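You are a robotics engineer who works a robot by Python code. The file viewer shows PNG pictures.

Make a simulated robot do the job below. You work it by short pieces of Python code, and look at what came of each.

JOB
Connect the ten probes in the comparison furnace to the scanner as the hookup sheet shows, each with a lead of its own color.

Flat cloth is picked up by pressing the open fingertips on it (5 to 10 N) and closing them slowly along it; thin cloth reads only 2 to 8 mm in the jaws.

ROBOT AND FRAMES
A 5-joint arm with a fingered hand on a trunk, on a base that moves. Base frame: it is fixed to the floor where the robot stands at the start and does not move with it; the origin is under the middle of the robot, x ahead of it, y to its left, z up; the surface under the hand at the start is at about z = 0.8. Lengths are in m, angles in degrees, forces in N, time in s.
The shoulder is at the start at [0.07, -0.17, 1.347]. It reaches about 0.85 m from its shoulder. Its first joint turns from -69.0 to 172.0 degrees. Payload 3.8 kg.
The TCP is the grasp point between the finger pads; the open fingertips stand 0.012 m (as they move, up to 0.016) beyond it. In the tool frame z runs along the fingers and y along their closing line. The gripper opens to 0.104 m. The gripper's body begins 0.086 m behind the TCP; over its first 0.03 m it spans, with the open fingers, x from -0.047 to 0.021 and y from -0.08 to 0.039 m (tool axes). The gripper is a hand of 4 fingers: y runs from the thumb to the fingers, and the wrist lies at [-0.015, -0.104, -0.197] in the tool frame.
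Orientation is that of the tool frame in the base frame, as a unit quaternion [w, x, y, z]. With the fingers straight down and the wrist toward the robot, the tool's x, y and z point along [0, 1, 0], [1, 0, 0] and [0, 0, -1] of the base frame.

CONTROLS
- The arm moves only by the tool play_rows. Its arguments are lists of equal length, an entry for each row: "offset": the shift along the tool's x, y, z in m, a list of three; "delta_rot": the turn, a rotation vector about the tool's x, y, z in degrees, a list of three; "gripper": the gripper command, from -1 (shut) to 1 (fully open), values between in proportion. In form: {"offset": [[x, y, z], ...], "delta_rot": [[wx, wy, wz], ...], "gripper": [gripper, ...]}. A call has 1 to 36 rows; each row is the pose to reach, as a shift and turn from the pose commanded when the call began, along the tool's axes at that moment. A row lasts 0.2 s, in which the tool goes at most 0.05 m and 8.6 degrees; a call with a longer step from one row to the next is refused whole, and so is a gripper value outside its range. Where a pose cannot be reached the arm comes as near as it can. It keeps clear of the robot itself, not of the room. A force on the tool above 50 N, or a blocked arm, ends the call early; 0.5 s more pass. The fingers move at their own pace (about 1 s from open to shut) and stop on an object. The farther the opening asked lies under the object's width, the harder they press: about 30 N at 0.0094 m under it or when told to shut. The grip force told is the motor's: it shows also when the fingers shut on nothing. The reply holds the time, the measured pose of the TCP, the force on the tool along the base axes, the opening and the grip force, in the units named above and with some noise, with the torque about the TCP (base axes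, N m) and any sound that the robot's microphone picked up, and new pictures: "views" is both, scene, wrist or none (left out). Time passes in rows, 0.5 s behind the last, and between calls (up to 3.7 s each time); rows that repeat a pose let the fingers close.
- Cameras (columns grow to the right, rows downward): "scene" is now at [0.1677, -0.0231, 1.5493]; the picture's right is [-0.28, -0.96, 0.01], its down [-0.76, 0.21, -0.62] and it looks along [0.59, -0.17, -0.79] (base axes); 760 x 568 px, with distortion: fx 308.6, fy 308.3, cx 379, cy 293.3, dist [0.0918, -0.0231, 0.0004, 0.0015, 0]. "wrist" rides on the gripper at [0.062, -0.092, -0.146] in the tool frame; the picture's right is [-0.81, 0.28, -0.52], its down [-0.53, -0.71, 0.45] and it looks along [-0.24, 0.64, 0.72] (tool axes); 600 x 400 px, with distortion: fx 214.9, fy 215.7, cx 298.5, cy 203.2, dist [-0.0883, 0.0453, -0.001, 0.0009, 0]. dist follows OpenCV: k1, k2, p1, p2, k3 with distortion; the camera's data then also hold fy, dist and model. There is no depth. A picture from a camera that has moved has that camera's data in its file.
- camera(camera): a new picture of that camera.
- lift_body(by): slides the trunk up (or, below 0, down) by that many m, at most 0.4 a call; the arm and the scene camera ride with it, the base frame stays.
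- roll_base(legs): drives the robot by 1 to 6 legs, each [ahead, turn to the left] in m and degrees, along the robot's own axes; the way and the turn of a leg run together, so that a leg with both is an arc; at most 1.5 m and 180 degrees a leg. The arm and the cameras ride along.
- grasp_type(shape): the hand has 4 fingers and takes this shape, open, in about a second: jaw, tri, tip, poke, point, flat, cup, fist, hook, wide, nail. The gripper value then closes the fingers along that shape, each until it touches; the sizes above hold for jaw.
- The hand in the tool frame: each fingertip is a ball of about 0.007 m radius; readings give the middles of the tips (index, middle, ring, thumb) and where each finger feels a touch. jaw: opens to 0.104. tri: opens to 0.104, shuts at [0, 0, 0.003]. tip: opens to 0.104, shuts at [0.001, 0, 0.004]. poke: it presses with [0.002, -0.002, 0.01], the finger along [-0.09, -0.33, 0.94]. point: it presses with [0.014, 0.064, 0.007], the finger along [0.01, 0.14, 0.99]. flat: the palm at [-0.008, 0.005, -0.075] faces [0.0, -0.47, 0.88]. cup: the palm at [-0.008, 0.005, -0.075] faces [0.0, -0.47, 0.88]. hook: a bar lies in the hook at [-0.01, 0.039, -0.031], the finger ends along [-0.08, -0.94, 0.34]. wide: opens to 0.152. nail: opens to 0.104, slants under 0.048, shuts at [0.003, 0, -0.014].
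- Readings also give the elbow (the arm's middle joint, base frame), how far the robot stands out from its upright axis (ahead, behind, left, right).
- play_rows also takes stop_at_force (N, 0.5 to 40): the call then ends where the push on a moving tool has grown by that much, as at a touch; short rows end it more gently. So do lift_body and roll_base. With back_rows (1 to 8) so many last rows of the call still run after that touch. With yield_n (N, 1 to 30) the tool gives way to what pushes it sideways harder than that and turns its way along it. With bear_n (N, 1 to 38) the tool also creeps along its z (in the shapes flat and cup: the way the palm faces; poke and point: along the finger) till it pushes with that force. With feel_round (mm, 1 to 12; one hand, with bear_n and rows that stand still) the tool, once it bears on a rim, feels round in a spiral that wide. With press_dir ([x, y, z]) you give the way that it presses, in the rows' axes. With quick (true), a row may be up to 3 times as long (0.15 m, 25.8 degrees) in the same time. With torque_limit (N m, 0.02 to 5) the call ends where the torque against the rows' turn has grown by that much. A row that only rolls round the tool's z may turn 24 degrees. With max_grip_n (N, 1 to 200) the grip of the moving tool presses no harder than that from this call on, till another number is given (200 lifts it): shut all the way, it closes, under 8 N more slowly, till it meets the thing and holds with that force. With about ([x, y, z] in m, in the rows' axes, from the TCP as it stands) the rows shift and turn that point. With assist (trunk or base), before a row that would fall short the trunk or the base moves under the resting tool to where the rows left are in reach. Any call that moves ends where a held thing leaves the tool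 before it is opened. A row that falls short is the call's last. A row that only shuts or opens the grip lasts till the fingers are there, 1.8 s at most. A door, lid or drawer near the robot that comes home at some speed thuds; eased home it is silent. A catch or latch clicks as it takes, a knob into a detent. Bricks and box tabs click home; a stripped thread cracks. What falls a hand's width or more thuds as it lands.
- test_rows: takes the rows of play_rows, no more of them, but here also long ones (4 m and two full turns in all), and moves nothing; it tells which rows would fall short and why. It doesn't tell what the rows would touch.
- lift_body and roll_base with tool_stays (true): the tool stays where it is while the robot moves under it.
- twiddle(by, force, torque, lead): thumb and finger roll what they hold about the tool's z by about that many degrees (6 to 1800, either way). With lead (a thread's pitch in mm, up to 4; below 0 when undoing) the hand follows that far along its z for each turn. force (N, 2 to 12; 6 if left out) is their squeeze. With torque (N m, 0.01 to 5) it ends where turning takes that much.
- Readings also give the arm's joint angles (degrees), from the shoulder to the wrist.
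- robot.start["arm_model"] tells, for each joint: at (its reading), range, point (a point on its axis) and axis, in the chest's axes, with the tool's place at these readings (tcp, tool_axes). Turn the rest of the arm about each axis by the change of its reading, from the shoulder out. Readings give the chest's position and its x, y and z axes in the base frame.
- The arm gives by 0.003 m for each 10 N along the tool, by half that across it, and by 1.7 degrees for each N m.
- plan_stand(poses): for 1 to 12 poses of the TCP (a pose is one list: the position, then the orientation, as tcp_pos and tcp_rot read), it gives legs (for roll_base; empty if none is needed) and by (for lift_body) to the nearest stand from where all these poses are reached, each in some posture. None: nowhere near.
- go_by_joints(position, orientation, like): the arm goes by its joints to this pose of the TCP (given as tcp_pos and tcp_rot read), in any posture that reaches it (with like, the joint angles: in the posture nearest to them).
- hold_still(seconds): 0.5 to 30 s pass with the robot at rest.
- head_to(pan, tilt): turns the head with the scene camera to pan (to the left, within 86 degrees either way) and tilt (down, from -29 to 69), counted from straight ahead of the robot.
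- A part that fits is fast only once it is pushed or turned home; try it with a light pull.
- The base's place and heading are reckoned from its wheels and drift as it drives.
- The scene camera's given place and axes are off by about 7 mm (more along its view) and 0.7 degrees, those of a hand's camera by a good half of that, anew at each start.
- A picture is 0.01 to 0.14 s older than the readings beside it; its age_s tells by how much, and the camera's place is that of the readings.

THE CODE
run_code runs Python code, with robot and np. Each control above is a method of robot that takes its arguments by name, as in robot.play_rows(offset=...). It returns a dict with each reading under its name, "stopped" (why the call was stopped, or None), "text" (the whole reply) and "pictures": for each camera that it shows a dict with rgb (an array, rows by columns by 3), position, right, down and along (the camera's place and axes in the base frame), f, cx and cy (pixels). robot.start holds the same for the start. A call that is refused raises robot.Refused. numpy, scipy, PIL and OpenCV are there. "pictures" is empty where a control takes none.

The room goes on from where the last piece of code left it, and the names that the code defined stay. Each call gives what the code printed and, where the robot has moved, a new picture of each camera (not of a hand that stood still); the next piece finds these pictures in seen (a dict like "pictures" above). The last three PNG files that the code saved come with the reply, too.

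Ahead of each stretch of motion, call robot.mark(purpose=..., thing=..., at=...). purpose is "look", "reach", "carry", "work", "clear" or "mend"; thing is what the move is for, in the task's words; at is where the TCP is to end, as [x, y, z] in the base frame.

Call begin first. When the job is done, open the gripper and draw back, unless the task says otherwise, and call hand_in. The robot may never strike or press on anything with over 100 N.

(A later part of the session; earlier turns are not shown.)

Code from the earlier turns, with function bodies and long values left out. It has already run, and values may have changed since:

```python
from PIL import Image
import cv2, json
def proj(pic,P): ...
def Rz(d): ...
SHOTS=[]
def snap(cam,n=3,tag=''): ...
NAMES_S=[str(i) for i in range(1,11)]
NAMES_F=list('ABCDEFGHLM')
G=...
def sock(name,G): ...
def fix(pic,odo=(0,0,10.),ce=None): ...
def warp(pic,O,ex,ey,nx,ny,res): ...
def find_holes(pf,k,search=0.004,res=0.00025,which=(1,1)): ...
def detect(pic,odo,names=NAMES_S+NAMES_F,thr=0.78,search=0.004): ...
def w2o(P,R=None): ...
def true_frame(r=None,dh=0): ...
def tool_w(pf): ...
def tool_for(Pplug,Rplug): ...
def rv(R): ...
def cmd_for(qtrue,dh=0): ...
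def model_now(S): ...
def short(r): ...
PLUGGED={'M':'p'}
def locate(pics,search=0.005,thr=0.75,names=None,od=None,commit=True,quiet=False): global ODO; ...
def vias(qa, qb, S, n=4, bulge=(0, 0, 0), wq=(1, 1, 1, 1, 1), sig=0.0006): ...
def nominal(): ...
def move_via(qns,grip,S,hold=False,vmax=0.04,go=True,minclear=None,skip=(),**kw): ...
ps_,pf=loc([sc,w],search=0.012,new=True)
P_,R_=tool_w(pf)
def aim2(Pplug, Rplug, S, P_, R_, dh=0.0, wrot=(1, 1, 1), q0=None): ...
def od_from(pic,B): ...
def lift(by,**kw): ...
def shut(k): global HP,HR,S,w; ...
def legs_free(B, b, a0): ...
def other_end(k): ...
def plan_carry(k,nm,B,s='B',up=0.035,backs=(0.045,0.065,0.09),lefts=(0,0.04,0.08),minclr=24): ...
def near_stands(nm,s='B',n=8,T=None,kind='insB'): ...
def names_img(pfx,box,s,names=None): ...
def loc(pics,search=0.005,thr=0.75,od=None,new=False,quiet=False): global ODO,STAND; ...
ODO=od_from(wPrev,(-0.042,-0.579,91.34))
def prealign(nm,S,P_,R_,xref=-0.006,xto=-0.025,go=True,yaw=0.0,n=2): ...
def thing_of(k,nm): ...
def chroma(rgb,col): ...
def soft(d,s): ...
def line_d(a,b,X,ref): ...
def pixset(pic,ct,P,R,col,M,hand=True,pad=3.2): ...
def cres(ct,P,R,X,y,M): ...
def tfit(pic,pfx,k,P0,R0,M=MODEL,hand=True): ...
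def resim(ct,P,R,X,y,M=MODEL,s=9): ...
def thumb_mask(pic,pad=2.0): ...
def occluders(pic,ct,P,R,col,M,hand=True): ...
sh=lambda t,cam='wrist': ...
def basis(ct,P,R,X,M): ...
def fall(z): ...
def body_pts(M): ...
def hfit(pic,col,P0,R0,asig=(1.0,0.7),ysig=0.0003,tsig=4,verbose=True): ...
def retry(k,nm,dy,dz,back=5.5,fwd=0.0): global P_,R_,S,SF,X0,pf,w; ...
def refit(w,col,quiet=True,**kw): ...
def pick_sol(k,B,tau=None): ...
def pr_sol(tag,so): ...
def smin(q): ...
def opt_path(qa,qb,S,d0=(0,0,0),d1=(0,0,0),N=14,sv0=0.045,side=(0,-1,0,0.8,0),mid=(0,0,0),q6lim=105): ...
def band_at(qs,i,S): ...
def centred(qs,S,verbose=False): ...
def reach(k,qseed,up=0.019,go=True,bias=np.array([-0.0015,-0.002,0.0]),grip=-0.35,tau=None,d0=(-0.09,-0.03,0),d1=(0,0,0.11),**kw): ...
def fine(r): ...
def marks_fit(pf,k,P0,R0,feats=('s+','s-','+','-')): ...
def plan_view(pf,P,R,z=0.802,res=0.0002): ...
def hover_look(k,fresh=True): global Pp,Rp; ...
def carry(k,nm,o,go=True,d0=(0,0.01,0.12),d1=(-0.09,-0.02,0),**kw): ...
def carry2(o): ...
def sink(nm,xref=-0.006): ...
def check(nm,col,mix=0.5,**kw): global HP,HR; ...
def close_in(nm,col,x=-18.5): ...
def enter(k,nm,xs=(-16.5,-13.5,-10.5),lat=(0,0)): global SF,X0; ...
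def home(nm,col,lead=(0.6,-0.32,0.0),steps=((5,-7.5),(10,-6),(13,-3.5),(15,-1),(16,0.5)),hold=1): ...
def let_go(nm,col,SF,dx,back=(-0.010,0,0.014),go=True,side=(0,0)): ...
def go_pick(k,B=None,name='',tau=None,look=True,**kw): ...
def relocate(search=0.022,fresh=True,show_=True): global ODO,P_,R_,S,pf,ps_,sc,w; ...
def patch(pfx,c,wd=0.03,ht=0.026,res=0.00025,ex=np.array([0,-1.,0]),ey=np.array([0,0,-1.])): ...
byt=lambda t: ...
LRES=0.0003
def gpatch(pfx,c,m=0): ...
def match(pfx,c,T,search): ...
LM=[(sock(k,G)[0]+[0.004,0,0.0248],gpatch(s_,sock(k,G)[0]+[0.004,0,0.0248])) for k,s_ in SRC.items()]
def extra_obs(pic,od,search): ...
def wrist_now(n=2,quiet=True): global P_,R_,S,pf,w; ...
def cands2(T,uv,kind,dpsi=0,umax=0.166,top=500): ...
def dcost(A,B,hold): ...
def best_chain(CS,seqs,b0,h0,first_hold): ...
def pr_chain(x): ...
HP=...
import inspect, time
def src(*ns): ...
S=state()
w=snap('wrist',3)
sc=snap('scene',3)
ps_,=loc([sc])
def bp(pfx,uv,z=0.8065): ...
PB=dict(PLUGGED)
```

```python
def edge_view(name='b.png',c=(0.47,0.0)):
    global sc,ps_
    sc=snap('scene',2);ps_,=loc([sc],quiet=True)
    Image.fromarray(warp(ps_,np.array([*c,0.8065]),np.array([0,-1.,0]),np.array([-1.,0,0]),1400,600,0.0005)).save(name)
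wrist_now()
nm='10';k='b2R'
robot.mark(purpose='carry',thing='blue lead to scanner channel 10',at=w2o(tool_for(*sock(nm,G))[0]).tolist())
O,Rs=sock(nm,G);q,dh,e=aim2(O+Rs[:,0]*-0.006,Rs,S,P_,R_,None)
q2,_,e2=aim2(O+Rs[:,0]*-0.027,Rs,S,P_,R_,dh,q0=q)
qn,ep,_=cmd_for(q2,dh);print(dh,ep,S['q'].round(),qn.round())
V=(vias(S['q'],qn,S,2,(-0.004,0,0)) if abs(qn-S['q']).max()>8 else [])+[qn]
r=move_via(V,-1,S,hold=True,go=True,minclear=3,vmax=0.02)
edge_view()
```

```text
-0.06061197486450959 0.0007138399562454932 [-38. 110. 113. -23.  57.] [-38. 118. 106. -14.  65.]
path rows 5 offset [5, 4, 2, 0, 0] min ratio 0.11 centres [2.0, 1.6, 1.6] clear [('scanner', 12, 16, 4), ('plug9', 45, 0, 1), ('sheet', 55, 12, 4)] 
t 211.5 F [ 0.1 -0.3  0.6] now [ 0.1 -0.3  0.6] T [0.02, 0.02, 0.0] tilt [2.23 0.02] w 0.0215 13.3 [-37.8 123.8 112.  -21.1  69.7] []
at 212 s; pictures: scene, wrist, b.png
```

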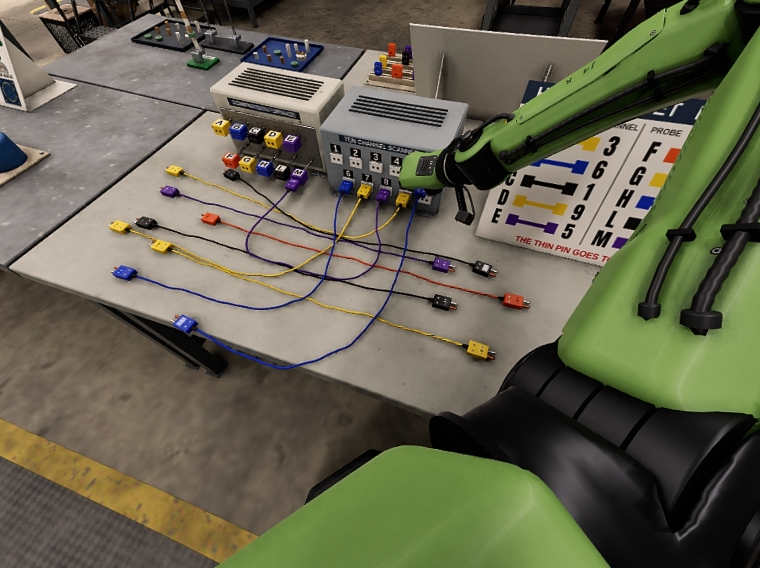

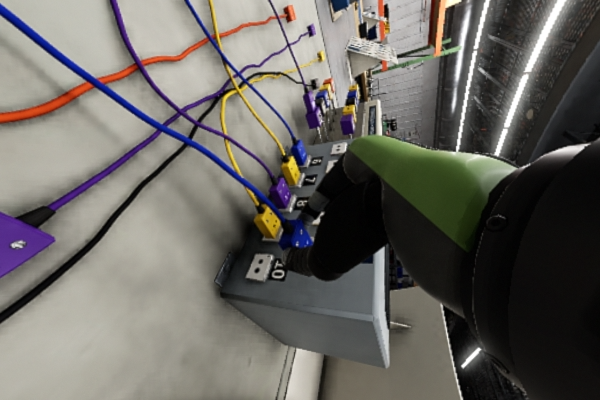

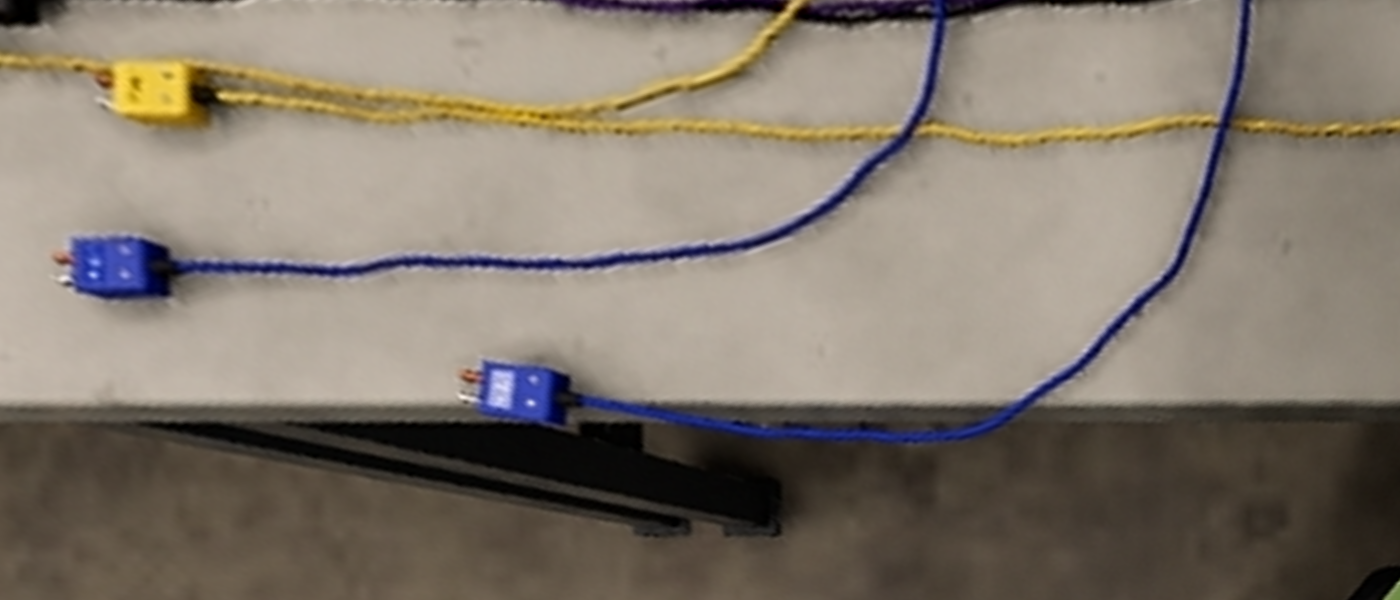

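```python
wrist_now(3,False);REF10=(w,pf)
print(P_.round(4),'face',((P_+R_@HP-O)*1e3).round(1))
HP2,HR2,im=refit(w,'b')
q,dh,e=aim2(O+Rs[:,0]*-0.006,Rs,S,P_,R_,None);d=Rz(ODO[2])@(true_frame(dh=dh)[0]-true_frame()[0]);print('dh',dh,'face then',((P_+d+R_@HP-O)*1e3).round(1))
Image.fromarray(np.hstack([im,names_img(pf,(200,130,400,330),3)])).save('a.png')
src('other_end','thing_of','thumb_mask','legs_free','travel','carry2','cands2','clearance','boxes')
```

```text
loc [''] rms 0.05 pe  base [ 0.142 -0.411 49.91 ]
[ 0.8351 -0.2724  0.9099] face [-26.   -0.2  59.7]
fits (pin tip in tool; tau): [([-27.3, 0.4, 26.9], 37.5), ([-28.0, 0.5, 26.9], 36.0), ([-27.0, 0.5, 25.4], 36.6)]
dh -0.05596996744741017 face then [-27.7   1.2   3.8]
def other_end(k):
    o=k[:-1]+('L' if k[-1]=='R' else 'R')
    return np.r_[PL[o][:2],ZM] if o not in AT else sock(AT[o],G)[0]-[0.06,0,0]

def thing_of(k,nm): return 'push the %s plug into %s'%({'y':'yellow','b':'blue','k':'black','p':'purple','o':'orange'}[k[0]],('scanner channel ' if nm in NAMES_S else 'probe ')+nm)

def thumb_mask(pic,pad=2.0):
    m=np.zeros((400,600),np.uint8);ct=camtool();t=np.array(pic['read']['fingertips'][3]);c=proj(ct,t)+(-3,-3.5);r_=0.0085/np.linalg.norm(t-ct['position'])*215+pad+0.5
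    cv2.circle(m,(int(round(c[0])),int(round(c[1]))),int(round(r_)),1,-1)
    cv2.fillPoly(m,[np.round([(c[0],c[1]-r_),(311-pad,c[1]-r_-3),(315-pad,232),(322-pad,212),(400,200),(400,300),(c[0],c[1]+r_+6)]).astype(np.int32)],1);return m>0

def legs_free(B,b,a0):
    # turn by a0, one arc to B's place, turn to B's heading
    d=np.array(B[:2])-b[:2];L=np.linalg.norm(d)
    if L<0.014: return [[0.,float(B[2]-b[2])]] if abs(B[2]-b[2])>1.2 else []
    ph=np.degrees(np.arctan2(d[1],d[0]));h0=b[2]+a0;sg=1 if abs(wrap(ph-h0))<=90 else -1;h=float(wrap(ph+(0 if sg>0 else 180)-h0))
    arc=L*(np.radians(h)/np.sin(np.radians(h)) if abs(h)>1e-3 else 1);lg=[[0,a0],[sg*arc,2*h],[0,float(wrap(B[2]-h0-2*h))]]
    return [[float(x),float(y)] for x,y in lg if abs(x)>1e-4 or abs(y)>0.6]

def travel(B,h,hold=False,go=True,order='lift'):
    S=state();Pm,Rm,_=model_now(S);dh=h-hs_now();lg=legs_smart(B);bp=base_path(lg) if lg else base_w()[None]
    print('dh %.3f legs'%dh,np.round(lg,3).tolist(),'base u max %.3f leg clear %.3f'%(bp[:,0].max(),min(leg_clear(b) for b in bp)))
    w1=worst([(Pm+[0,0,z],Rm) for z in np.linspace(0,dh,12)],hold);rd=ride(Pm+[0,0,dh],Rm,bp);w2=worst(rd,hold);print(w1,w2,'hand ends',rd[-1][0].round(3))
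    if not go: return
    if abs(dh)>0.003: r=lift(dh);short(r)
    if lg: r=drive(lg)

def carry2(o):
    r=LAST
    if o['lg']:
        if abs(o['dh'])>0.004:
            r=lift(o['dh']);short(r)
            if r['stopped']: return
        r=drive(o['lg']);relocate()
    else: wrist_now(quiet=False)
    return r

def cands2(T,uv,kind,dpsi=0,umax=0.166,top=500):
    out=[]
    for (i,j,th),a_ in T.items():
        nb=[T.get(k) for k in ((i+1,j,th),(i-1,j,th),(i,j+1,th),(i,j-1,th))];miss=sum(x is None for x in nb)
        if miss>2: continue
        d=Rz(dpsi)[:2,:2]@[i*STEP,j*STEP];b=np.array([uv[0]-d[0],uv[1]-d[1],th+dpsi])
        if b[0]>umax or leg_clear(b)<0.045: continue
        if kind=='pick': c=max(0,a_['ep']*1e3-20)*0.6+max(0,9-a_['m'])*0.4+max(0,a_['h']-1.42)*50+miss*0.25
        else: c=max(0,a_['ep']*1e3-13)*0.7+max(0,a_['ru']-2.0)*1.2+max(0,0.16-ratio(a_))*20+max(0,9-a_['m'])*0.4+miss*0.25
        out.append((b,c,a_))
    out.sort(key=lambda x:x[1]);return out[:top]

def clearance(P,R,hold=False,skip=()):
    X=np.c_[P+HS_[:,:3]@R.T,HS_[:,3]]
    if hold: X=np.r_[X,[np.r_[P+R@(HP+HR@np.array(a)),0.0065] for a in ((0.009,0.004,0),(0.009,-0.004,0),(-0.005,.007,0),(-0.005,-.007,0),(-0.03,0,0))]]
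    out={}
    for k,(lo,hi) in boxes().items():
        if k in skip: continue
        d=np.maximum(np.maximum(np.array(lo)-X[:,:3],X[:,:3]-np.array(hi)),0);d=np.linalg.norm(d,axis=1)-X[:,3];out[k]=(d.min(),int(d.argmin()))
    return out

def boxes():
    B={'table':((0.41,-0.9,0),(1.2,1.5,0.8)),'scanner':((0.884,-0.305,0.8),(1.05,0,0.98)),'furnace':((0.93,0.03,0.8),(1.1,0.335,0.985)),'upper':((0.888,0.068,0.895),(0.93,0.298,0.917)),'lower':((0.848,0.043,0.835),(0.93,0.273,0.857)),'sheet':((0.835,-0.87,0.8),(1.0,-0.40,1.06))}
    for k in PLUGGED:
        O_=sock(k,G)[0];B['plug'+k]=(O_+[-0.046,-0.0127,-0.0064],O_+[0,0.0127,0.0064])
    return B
at 212 s; pictures: scene, wrist, a.png
```

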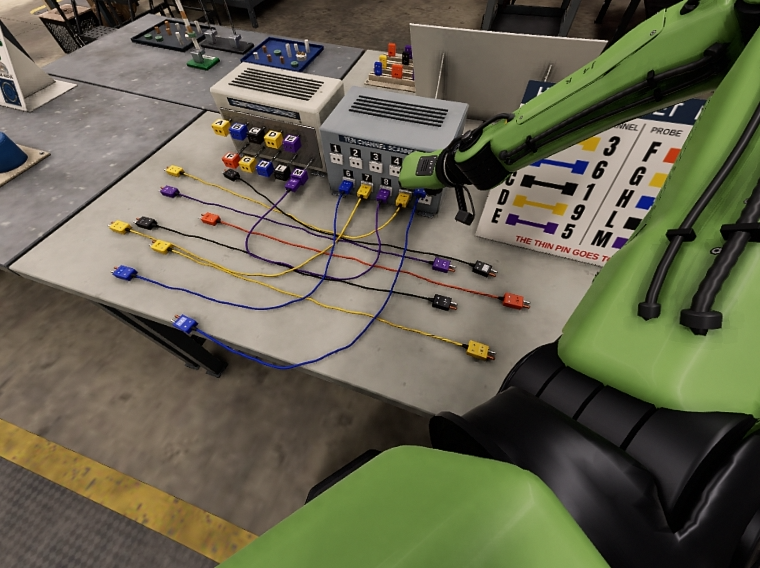

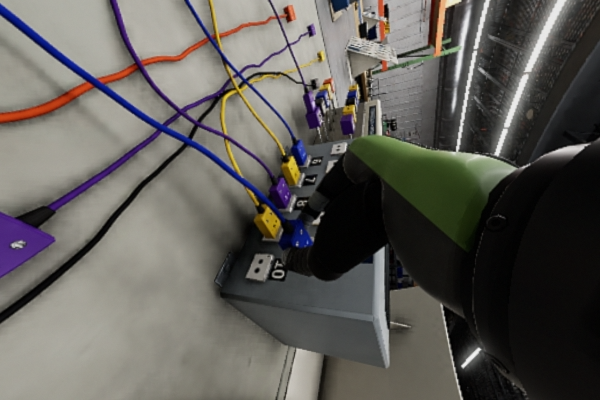

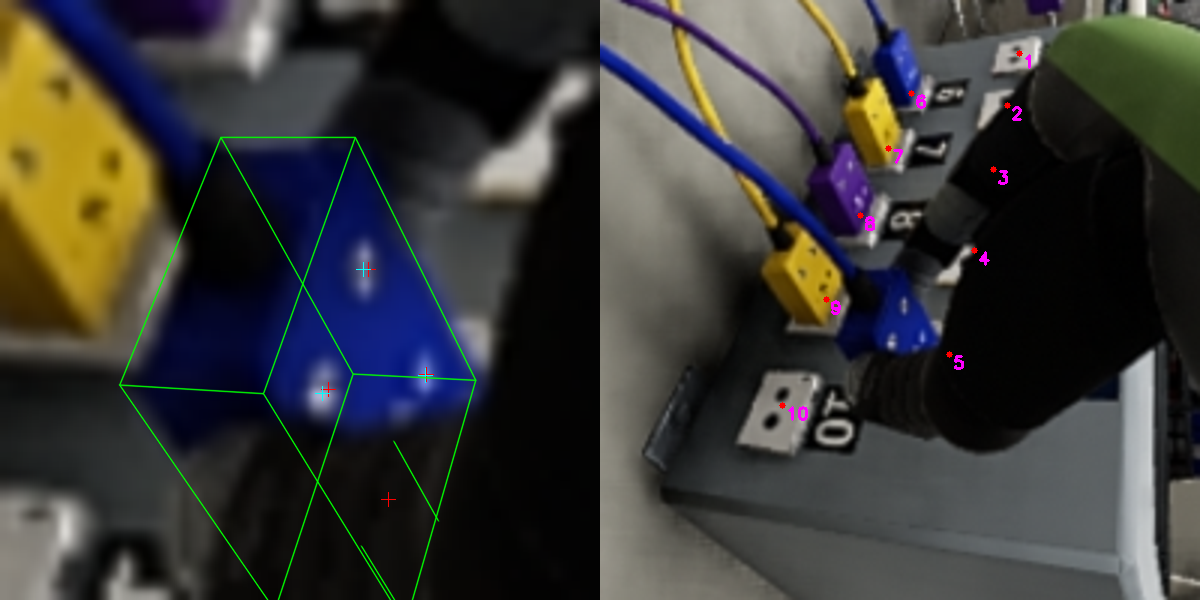

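```python
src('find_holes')
pfx=fix(w,ODO)
print(find_holes(pfx,'10',0.006),find_holes(pfx,'1',0.006))
for c,T in LM:
    px=pfx['f']/np.linalg.norm(c-pfx['position']);Tb=cv2.GaussianBlur(T,(0,0),max(0.3,np.sqrt(max((0.6/px)**2-0.0005**2,0))/LRES));print(c,match(pfx,c,Tb,0.006))
im=warp(pfx,np.array([0.884,-0.262,0.86]),np.array([0,-1.,0]),np.array([0,0,-1.]),700,600,0.0002);Image.fromarray(im).save('a.png')
```

```text
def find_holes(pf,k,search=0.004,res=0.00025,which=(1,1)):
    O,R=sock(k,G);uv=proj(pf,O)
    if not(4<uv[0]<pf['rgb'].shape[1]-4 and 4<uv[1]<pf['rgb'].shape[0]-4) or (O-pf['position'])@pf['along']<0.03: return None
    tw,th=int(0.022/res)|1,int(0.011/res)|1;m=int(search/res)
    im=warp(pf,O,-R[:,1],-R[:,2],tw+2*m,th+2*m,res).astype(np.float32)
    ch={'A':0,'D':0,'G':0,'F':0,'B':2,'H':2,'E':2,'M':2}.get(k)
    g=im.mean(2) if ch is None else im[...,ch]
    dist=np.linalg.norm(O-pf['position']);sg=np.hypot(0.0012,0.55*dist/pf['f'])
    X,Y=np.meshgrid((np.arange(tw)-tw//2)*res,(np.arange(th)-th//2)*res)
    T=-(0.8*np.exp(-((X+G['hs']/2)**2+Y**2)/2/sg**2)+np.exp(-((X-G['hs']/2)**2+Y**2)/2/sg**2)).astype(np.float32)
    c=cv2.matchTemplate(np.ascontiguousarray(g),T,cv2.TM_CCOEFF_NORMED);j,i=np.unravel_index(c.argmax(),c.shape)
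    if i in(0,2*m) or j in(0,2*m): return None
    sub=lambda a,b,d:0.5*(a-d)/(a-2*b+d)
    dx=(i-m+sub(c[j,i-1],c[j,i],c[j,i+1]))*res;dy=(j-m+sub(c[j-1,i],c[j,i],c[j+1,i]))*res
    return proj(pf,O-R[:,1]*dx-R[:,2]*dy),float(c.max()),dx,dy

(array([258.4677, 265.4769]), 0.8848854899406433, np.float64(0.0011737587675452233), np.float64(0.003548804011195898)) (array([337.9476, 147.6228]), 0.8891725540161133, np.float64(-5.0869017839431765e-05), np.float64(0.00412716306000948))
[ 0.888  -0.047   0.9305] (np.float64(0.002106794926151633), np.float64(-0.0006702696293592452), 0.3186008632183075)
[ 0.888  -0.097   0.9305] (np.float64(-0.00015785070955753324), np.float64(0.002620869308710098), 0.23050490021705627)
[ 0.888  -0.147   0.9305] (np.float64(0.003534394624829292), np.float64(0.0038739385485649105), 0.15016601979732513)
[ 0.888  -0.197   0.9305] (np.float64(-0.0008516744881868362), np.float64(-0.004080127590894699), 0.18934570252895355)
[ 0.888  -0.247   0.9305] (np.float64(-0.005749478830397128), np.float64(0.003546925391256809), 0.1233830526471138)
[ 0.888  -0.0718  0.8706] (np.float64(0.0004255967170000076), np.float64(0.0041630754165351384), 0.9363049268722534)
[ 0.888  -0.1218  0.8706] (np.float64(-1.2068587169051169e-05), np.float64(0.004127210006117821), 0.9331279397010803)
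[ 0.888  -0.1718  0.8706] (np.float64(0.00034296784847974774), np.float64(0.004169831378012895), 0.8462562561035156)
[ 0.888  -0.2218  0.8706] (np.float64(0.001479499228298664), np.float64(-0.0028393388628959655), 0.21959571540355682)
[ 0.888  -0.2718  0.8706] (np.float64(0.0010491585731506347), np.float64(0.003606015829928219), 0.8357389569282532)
at 212 s; pictures: a.png
```

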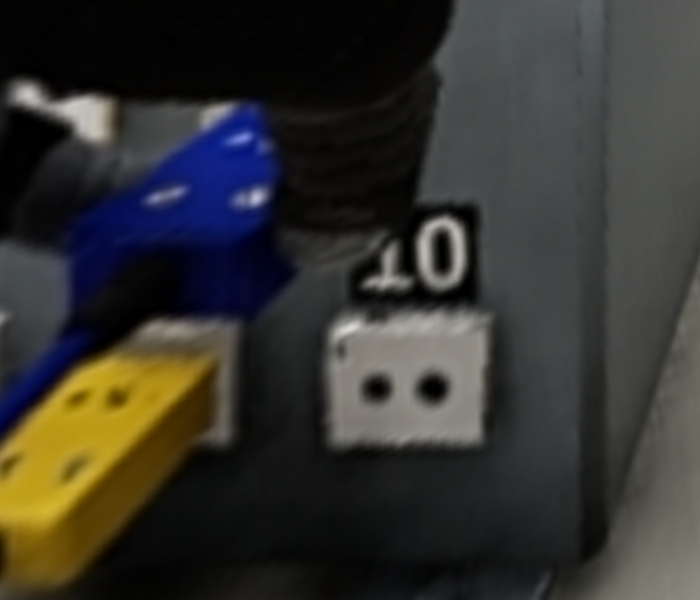

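```python
s_=inspect.getsource(loc).replace("0.005 if it==0 else 0.003","0.006");exec(s_)
wrist_now(3,False);REF10=(w,pf)
print(P_.round(4),'face',((P_+R_@HP-O)*1e3).round(1),'model-seen',((model_now(S)[0]-P_)*1e3).round(1))
q,dh,e=aim2(O+Rs[:,0]*-0.006,Rs,S,P_,R_,None);d=Rz(ODO[2])@(true_frame(dh=dh)[0]-true_frame()[0]);print('dh',dh,'face then',((P_+d+R_@HP-O)*1e3).round(1))
Image.fromarray(names_img(pf,(200,130,400,330),3)).save('a.png')
```

```text
loc ['1,10,**'] rms 0.05 pe [[0.4, 0.7, 2.5, 0.2, -0.1, -0.0]] base [ 0.142 -0.41  49.923]
[ 0.8358 -0.271   0.9114] face [-25.3   1.2  61.2] model-seen [-1.4  0.3 -1.9]
dh -0.05501226881423602 face then [-26.9   2.6   6.3]
at 212 s; pictures: scene, wrist, a.png
```

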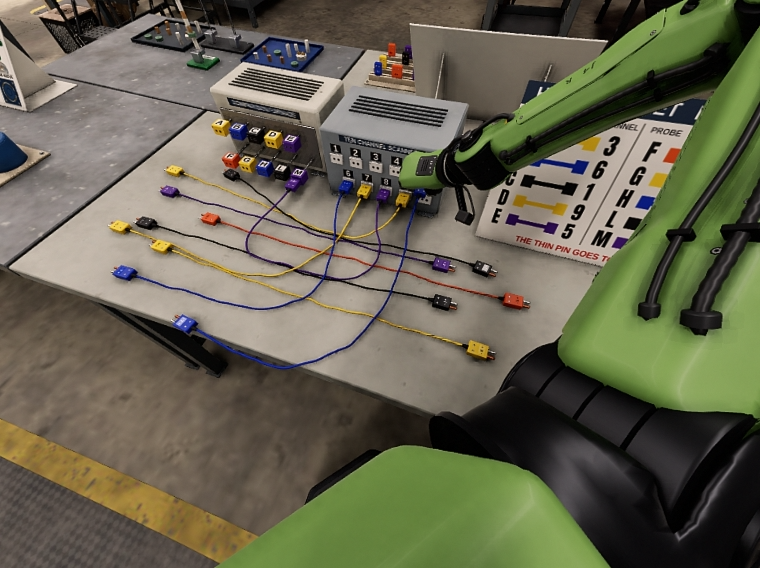

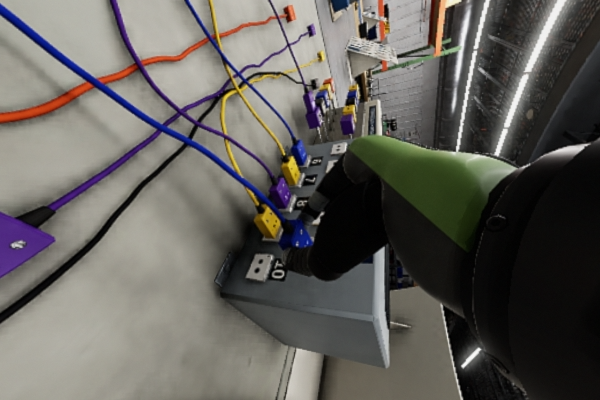

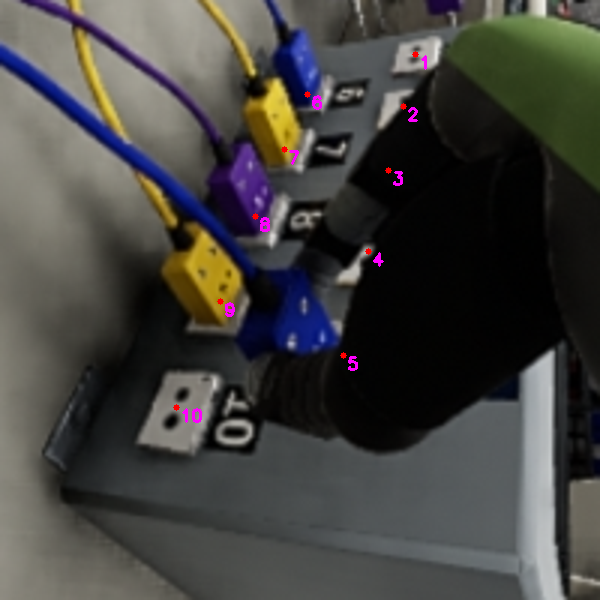

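```python
PREV=(P_.copy(),R_.copy(),true_frame()[0].copy())
r=lift(-0.058);short(r);wrist_now(3,False)
print('predicted',(PREV[0]+Rz(ODO[2])@(true_frame()[0]-PREV[2])).round(4),'now',P_.round(4),'face',((P_+R_@HP-O)*1e3).round(1))
edge_view()
Image.fromarray(np.hstack([w['rgb'][150:400,220:460],SHOTS[46]['rgb'][150:400,220:460]])).resize((1440,750),Image.BICUBIC).save('a.png')
```

```text
t 212.8 F [0.1 0.2 0.4] now [0.1 0.2 0.4] T [0.01, -0.01, 0.0] tilt [2.21 0.01] w 0.0215 13.9 [-37.7 123.7 111.6 -20.7  69.5] []
loc [''] rms 0.05 pe  base [ 0.142 -0.41  49.923]
predicted [ 0.8322 -0.2691  0.8533] now [ 0.8345 -0.2702  0.853 ] face [-26.6   2.    2.8]
at 213 s; pictures: scene, wrist, b.png, a.png
```

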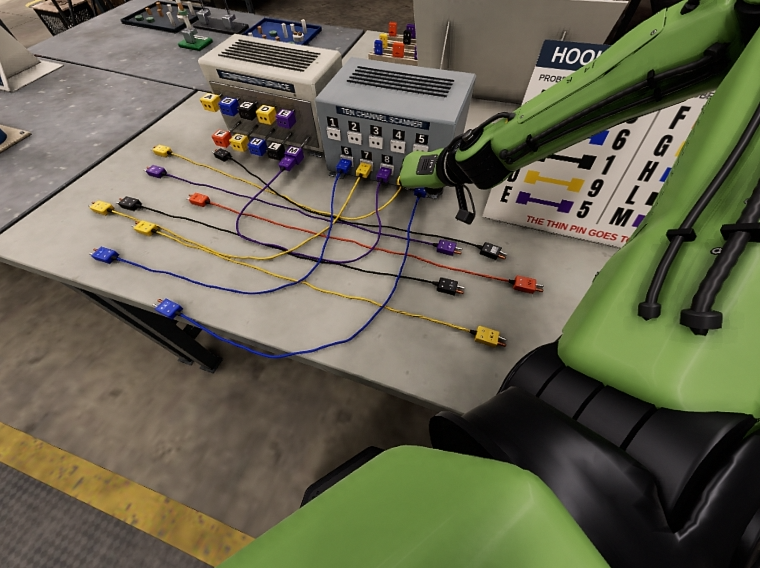

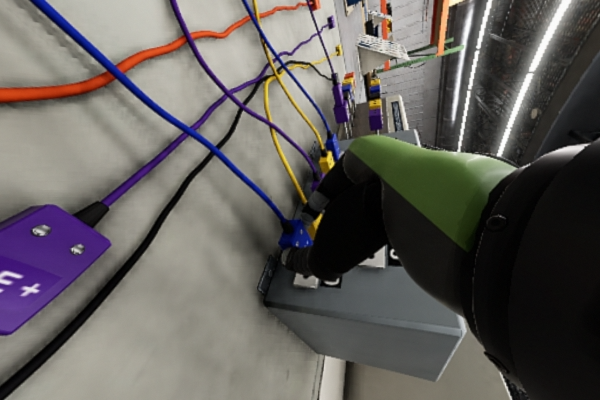

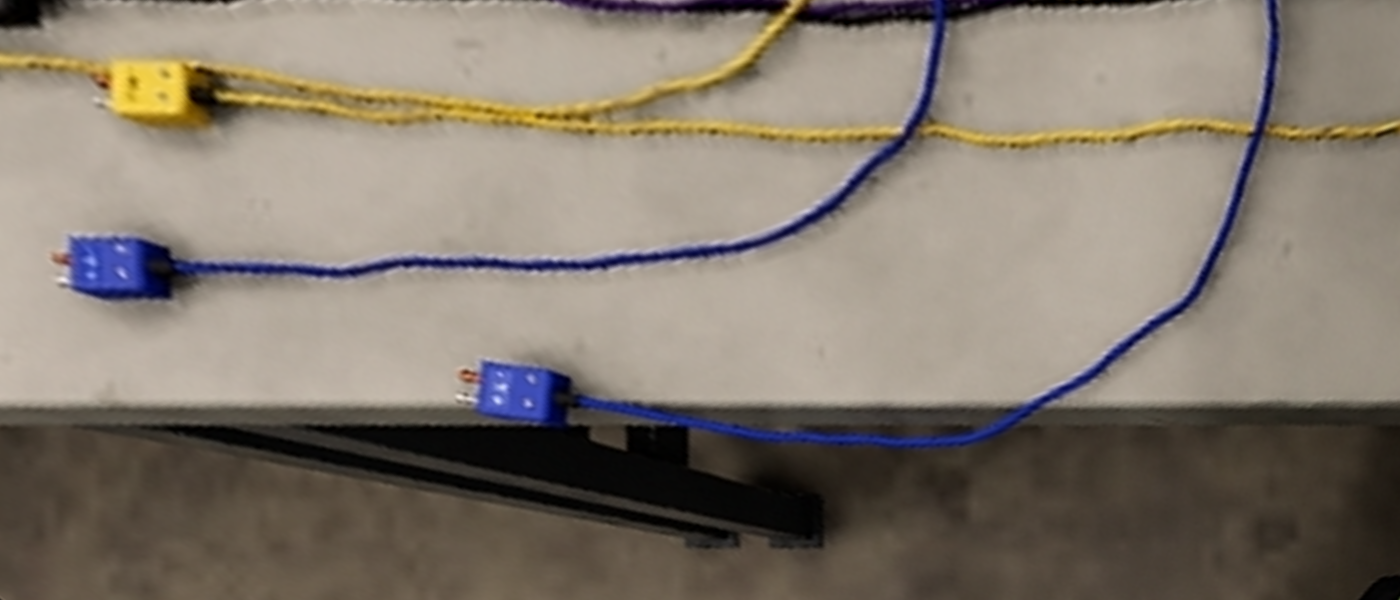

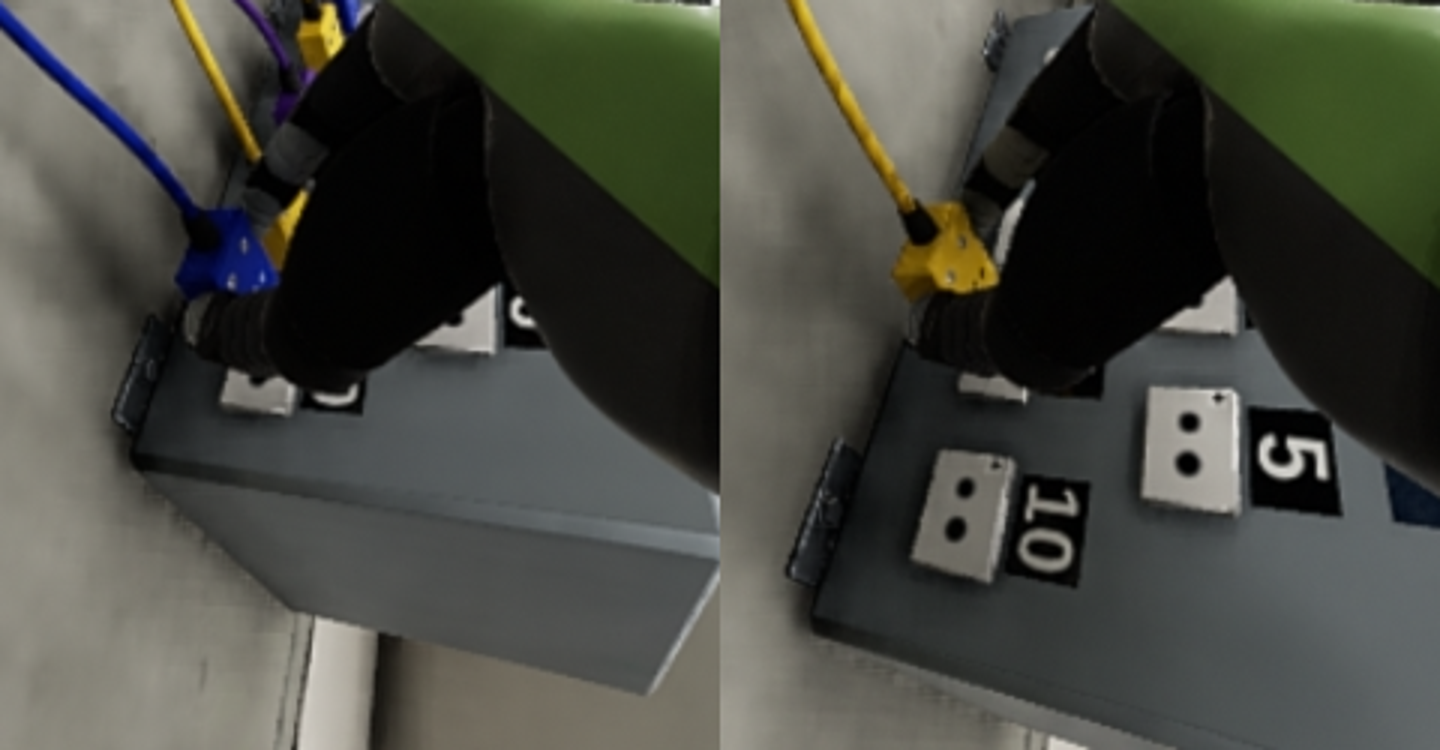

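```python
PB=dict(PLUGGED)
for k_ in list(PLUGGED):
    if k_!='M': PLUGGED.pop(k_)
try:
    o_,_=locate([SHOTS[45],SHOTS[46],SHOTS[47]],od=np.array([-0.0163,0.0099,10.04])+[0.012,-0.004,0.0],search=0.012,commit=False)
    print([ (x[0]['id'],x[1] if isinstance(x[1],str) else '*') for x in _])
finally: PLUGGED.update(PB)
Image.fromarray(np.hstack([names_img(o_[1],(200,150,450,400),2.5),names_img(o_[2],(200,150,450,400),2.5)])).save('a.png')
```

```text
locate: too few
[]
at 213 s; pictures: a.png
```

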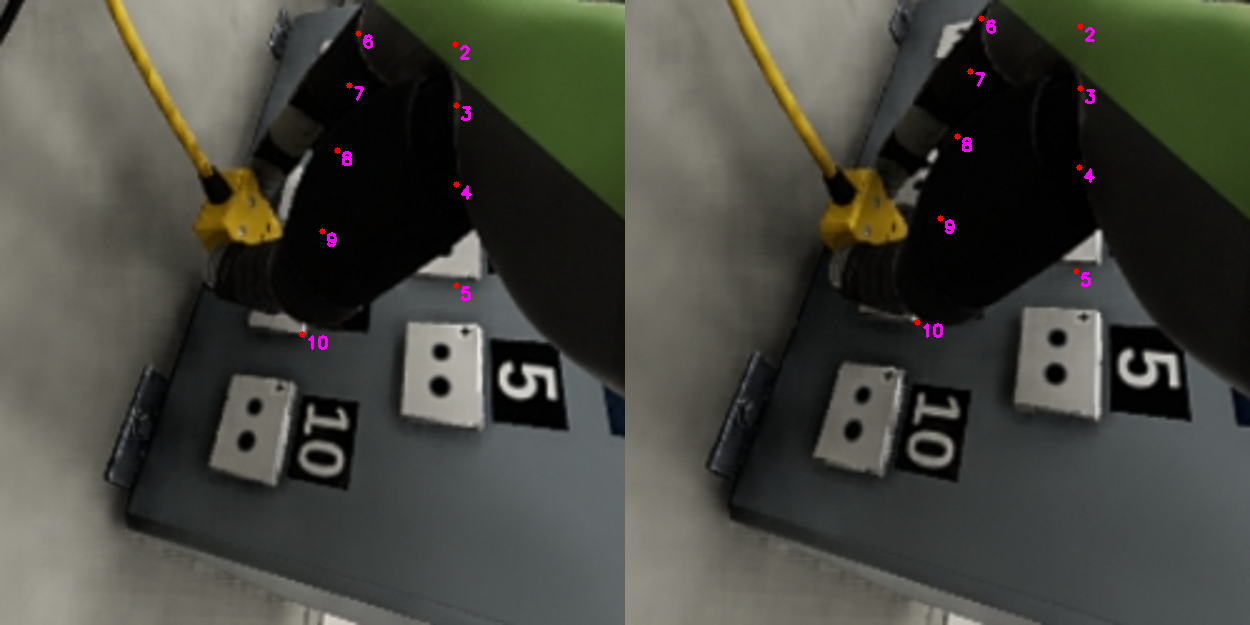

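```python
PB=dict(PLUGGED)
for k_ in list(PLUGGED):
    if k_!='M': PLUGGED.pop(k_)
try:
    o_,_=locate([SHOTS[45],SHOTS[46],SHOTS[47]],od=np.array([0.0044,0.0091,12.6]),search=0.007,commit=False)
    print([ (x[0]['id'],x[1] if isinstance(x[1],str) else '*') for x in _])
finally: PLUGGED.update(PB)
R46,R47=o_[1],o_[2]
for x in (R46,R47): print(tool_w(x)[0].round(4))
Image.fromarray(np.hstack([names_img(o_[1],(200,150,450,400),2.5),names_img(o_[2],(200,150,450,400),2.5)])).save('a.png')
ex=np.array([0,-1.,0]);ey=np.array([0,0,-1.])
Image.fromarray(np.hstack([warp(x,np.array([0.888,-0.27,0.87]),ex,ey,450,700,0.00022) for x in (R46,R47,pf)])).save('b.png')
```

```text
locate n 22 rms 0.05 pe [[-0.7, -0.3, -0.3, -0.0, 0.1, 0.0], [0.1, 0.1, 1.4, 0.1, -0.0, -0.0], [0.6, 0.2, 1.0, 0.1, 0.0, -0.0]]
[(45, '1'), (45, '2'), (45, '3'), (45, '6'), (45, '7'), (45, 'D'), (45, 'E'), (45, 'G'), (45, 'H'), (46, '5'), (46, '10'), (47, '5'), (47, '10'), (45, '*'), (45, '*'), (45, '*'), (45, '*'), (45, '*'), (46, '*'), (46, '*'), (47, '*'), (47, '*')]
[ 0.8394 -0.2228  0.849 ]
[ 0.8514 -0.222   0.8502]
at 213 s; pictures: a.png, b.png
```

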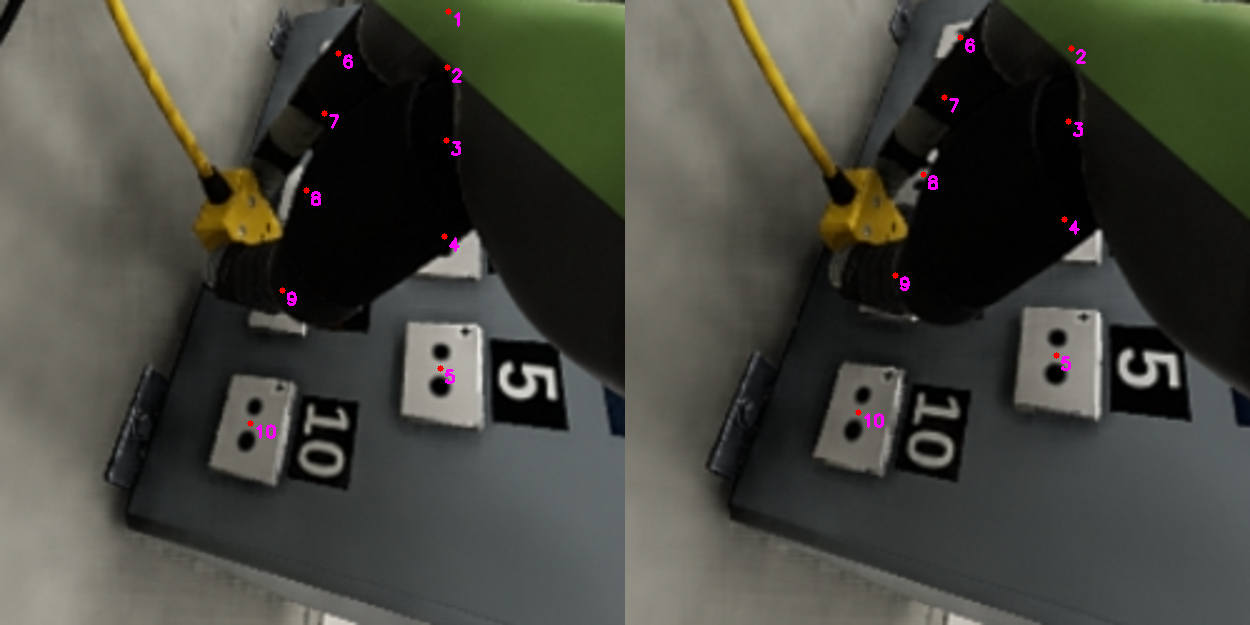

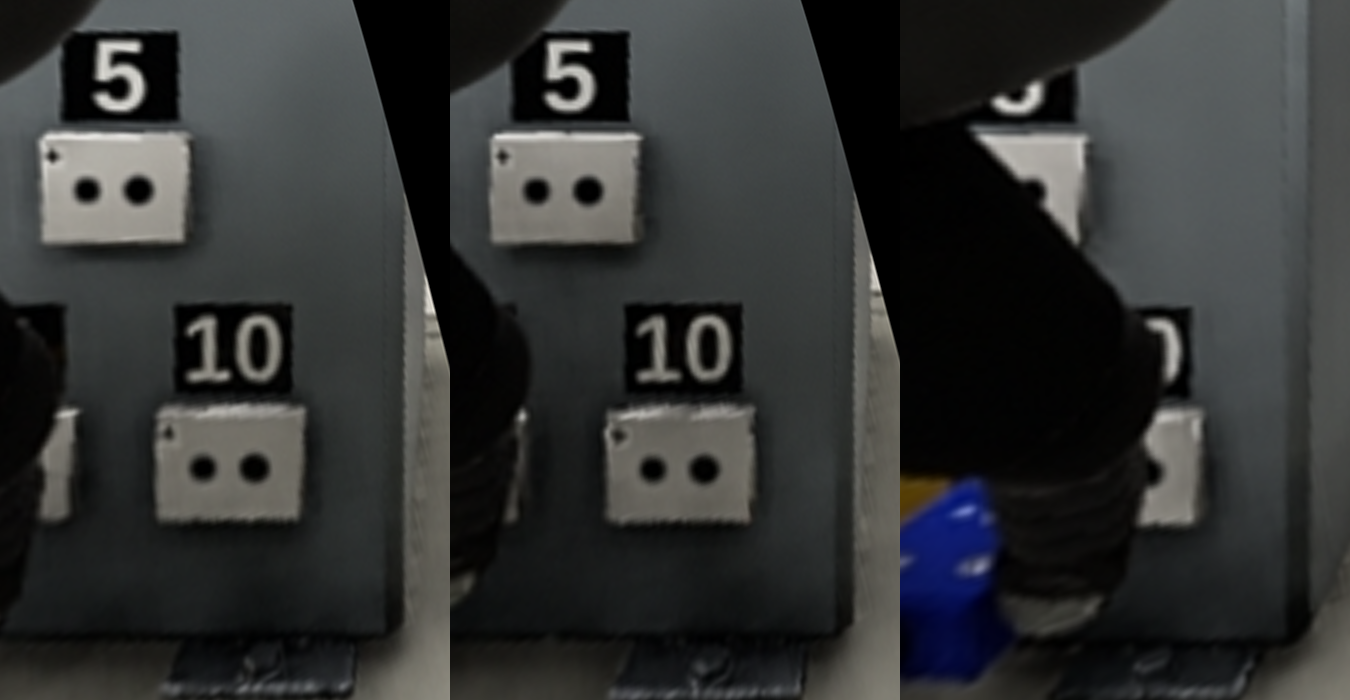

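```python
HM=np.zeros((400,600),np.uint8)
poly=np.array([(175,200),(170,270),(180,305),(180,338),(198,362),(263,377),(288,390),(320,400),(362,392),(403,366),(443,329),(497,288),(515,338),(556,404),(617,445),(720,495),(1140,750),(1140,-450),(175,-450)])/3+[220,150]
cv2.fillPoly(HM,[np.round(poly).astype(np.int32)],1);HM=cv2.dilate(HM,np.ones((3,3),np.uint8));HM[:2]=1;HM[-2:]=1;HM[:,:2]=1;HM[:,-2:]=1
def wmask(pfx,c,ex,ey,nx,ny,res):
    a=(np.arange(nx)-(nx-1)/2)*res;b=(np.arange(ny)-(ny-1)/2)*res;A,B=np.meshgrid(a,b)
    uv=np.round(proj(pfx,c+A.reshape(-1,1)*ex+B.reshape(-1,1)*ey)).astype(int);return (HM[np.clip(uv[:,1],0,399),np.clip(uv[:,0],0,599)]==0).reshape(ny,nx)
def mmatch(pfx,ref,c,ex,ey,wd,ht,search=0.004,res=0.0003,shift=np.zeros(3),minpx=500):
    if (c-pfx['position'])@pfx['along']<0.04: return None
    nx,ny=int(wd/res)|1,int(ht/res)|1;m=int(search/res)
    T=cv2.GaussianBlur(warp(ref,c+shift,ex,ey,nx,ny,res).astype(np.float32).mean(2),(0,0),1.0);MT=wmask(ref,c+shift,ex,ey,nx,ny,res)
    I=warp(pfx,c,ex,ey,nx+2*m,ny+2*m,res).astype(np.float32).mean(2);MI=wmask(pfx,c,ex,ey,nx+2*m,ny+2*m,res);cc=np.full((2*m+1,2*m+1),-1.)
    for j in range(2*m+1):
        for i in range(2*m+1):
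            M=MT&MI[j:j+ny,i:i+nx]
            if M.sum()>minpx: cc[j,i]=np.corrcoef(T[M],I[j:j+ny,i:i+nx][M])[0,1]
    j,i=np.unravel_index(cc.argmax(),cc.shape)
    if i in(0,2*m) or j in(0,2*m) or cc[j-1:j+2,i-1:i+2].min()<0: return None
    sub=lambda a,b,d:0.5*(a-d)/(a-2*b+d);return (i-m+sub(cc[j,i-1],cc[j,i],cc[j,i+1]))*res,(j-m+sub(cc[j-1,i],cc[j,i],cc[j+1,i]))*res,float(cc.max())
EX=np.array([0,-1.,0]);EY=np.array([0,0,-1.]);EU=np.array([-1.,0,0])
XL=[('plate10',np.array([0.888,-0.282,0.871]),EX,EY,0.016,0.026),('block10',np.array([0.8865,-0.285,0.8455]),EX,EY,0.018,0.034),('plate5',np.array([0.888,-0.254,0.930]),EX,EY,0.022,0.026),('block5',np.array([0.8865,-0.258,0.907]),EX,EY,0.022,0.032),('foot',np.array([0.880,-0.272,0.803]),EX,EU,0.05,0.022),('corner',np.array([0.888,-0.298,0.812]),EX,EY,0.016,0.02)]
pfx=fix(w,ODO)
for n_,c,ex,ey,wd,ht in XL: print(n_,[None if m is None else (round(m[0]*1e3,2),round(m[1]*1e3,2),round(m[2],2)) for m in (mmatch(pfx,R46,c,ex,ey,wd,ht),mmatch(pfx,R47,c,ex,ey,wd,ht))])
Image.fromarray(np.hstack([warp(x,np.array([0.880,-0.272,0.803]),EX,EU,400,250,0.0002) for x in (R46,R47,pfx)])).save('b.png')
```

```text
plate10 [(np.float64(-0.12), np.float64(1.93), 0.98), (np.float64(-0.1), np.float64(1.92), 0.98)]
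block10 [(np.float64(-0.37), np.float64(2.18), 0.97), (np.float64(-0.4), np.float64(2.03), 0.94)]
plate5 [(np.float64(-0.47), np.float64(1.47), 0.97), (np.float64(-0.37), np.float64(1.58), 0.97)]
block5 [(np.float64(-0.4), np.float64(1.55), 0.98), (np.float64(-0.27), np.float64(1.72), 0.98)]
foot [None, (np.float64(0.25), np.float64(3.6), 0.78)]
corner [(np.float64(0.33), np.float64(2.72), 0.87), (np.float64(0.0), np.float64(2.59), 0.84)]
at 213 s; pictures: b.png
```

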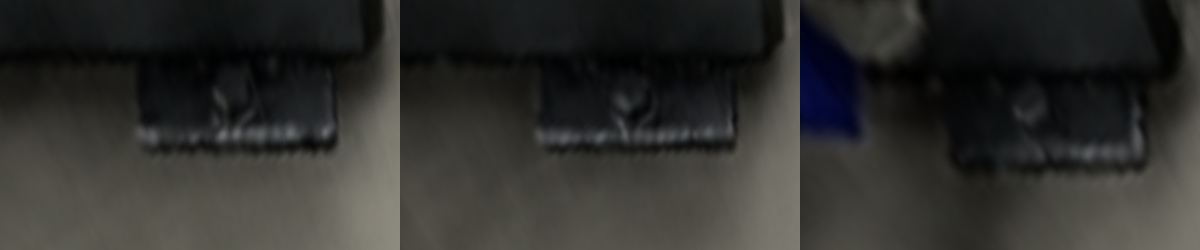

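```python
_extra0=extra_obs;USE_XL=True
def extra_obs(pic,od,search):
    out=_extra0(pic,od,search)
    if USE_XL and pic['cam']=='wrist' and 0.015<pic['read']['grip_width']<0.03:
        pfx=fix(pic,od);Pt=tool_w(pfx)[0]
        if Pt[0]>0.8 and Pt[1]<-0.23:
            for n_,c,ex,ey,wd,ht in XL[:4]:
                if any(np.linalg.norm(o[1]-c)<0.012 for o in out) or (n_=='block10' and '10' in PLUGGED): continue
                ms=[m for m in (mmatch(pfx,R46,c,ex,ey,wd,ht,0.0045),mmatch(pfx,R47,c,ex,ey,wd,ht,0.0045)) if m and m[2]>0.92]
                if ms: m=np.mean(ms,0);out.append((pic,c,proj(pfx,c+ex*m[0]+ey*m[1])))
    return out
t=check('10','b',0.6);print(P_.round(4))
```

```text
loc ['****'] rms 0.11 pe [[0.6, 0.1, 1.4, 0.0, -0.0, -0.0]] base [ 0.143 -0.41  49.914]
fits (pin tip in tool; tau): [([-27.0, 0.3, 26.8], 37.7), ([-27.7, 0.4, 26.9], 36.3), ([-26.6, -0.3, 26.2], 37.4)]
new estimate moves the pin tips by [-0.4  0.1 -0.6]
pin tips [-11.    2.3   3.3] deg [ 1.2 -0.7  0.6]
[ 0.8353 -0.2701  0.8534]
at 213 s; pictures: scene, wrist, a.png
```

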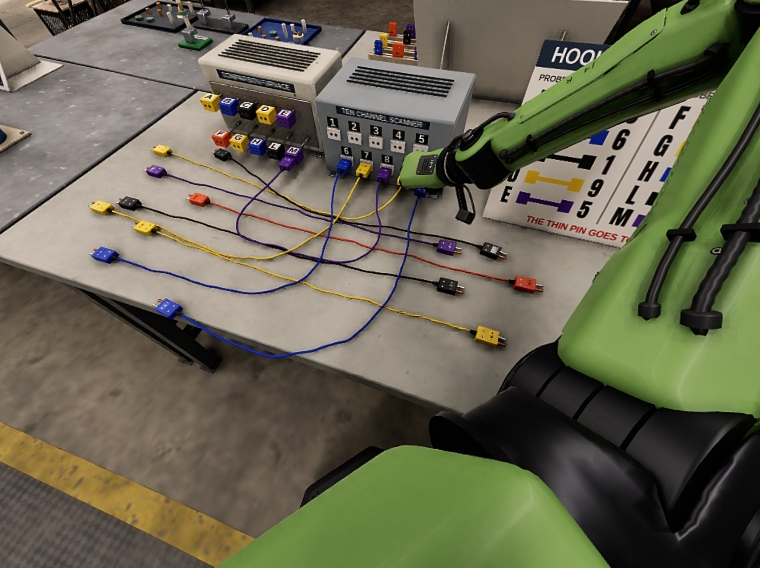

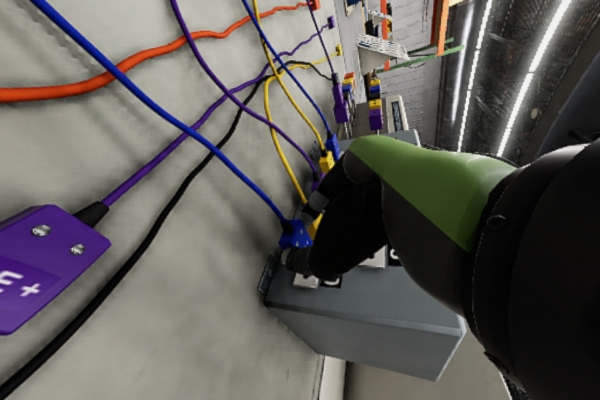

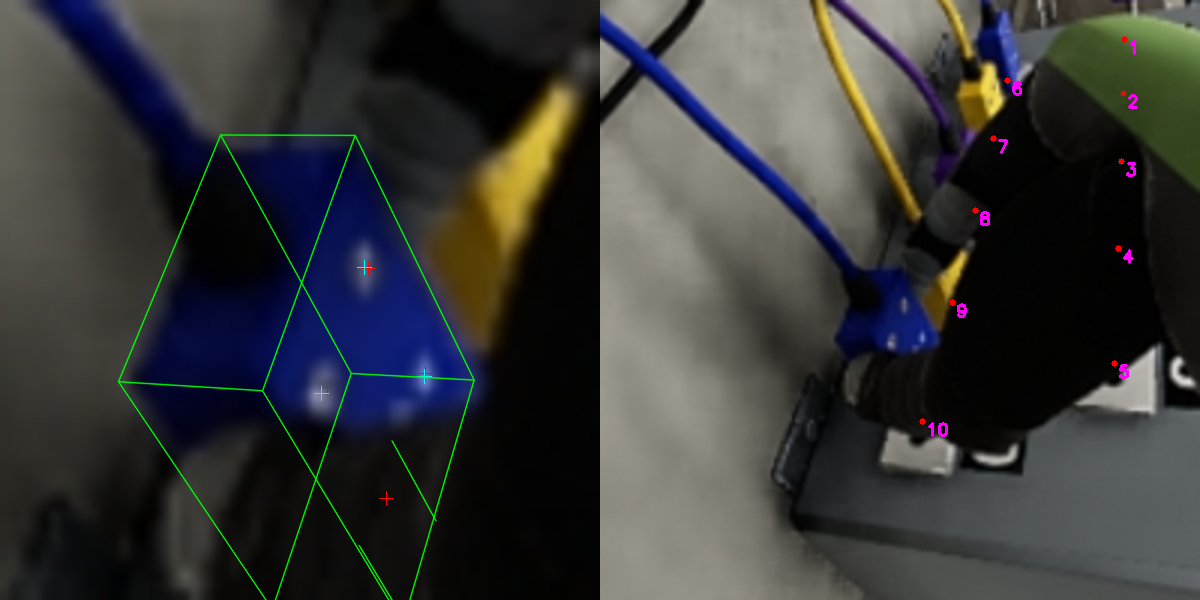

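```python
t=close_in('10','b',x=-19);print(P_.round(4))
```

```text
turn left [ 0.6 -0.4  0.1] [ 0.6 -0.4  0.1] e 3 
t 213.5 F [-0.1 -0.9 -0.8] now [-0.1 -0.9 -0.8] T [0.03, -0.02, -0.02] tilt [2.24 0.02] w 0.0215 13.6 [-38.7 124.1 109.8 -19.4  70.4] []
loc ['**'] rms 0.13 pe [[3.4, 3.1, 0.2, -0.0, -0.0, 0.0]] base [ 0.144 -0.41  49.981]
fits (pin tip in tool; tau): [([-26.9, 0.4, 27.0], 38.2), ([-27.9, 0.5, 27.0], 36.3), ([-27.2, -0.1, 25.0], 35.8)]
new estimate moves the pin tips by [-0.2  0.2  0.4]
pin tips [ 0.1  1.6 -2.5] deg [ 0.8 -0.4  0.3]
[ 0.8465 -0.2706  0.8478]
at 213 s; pictures: scene, wrist, a.png
```

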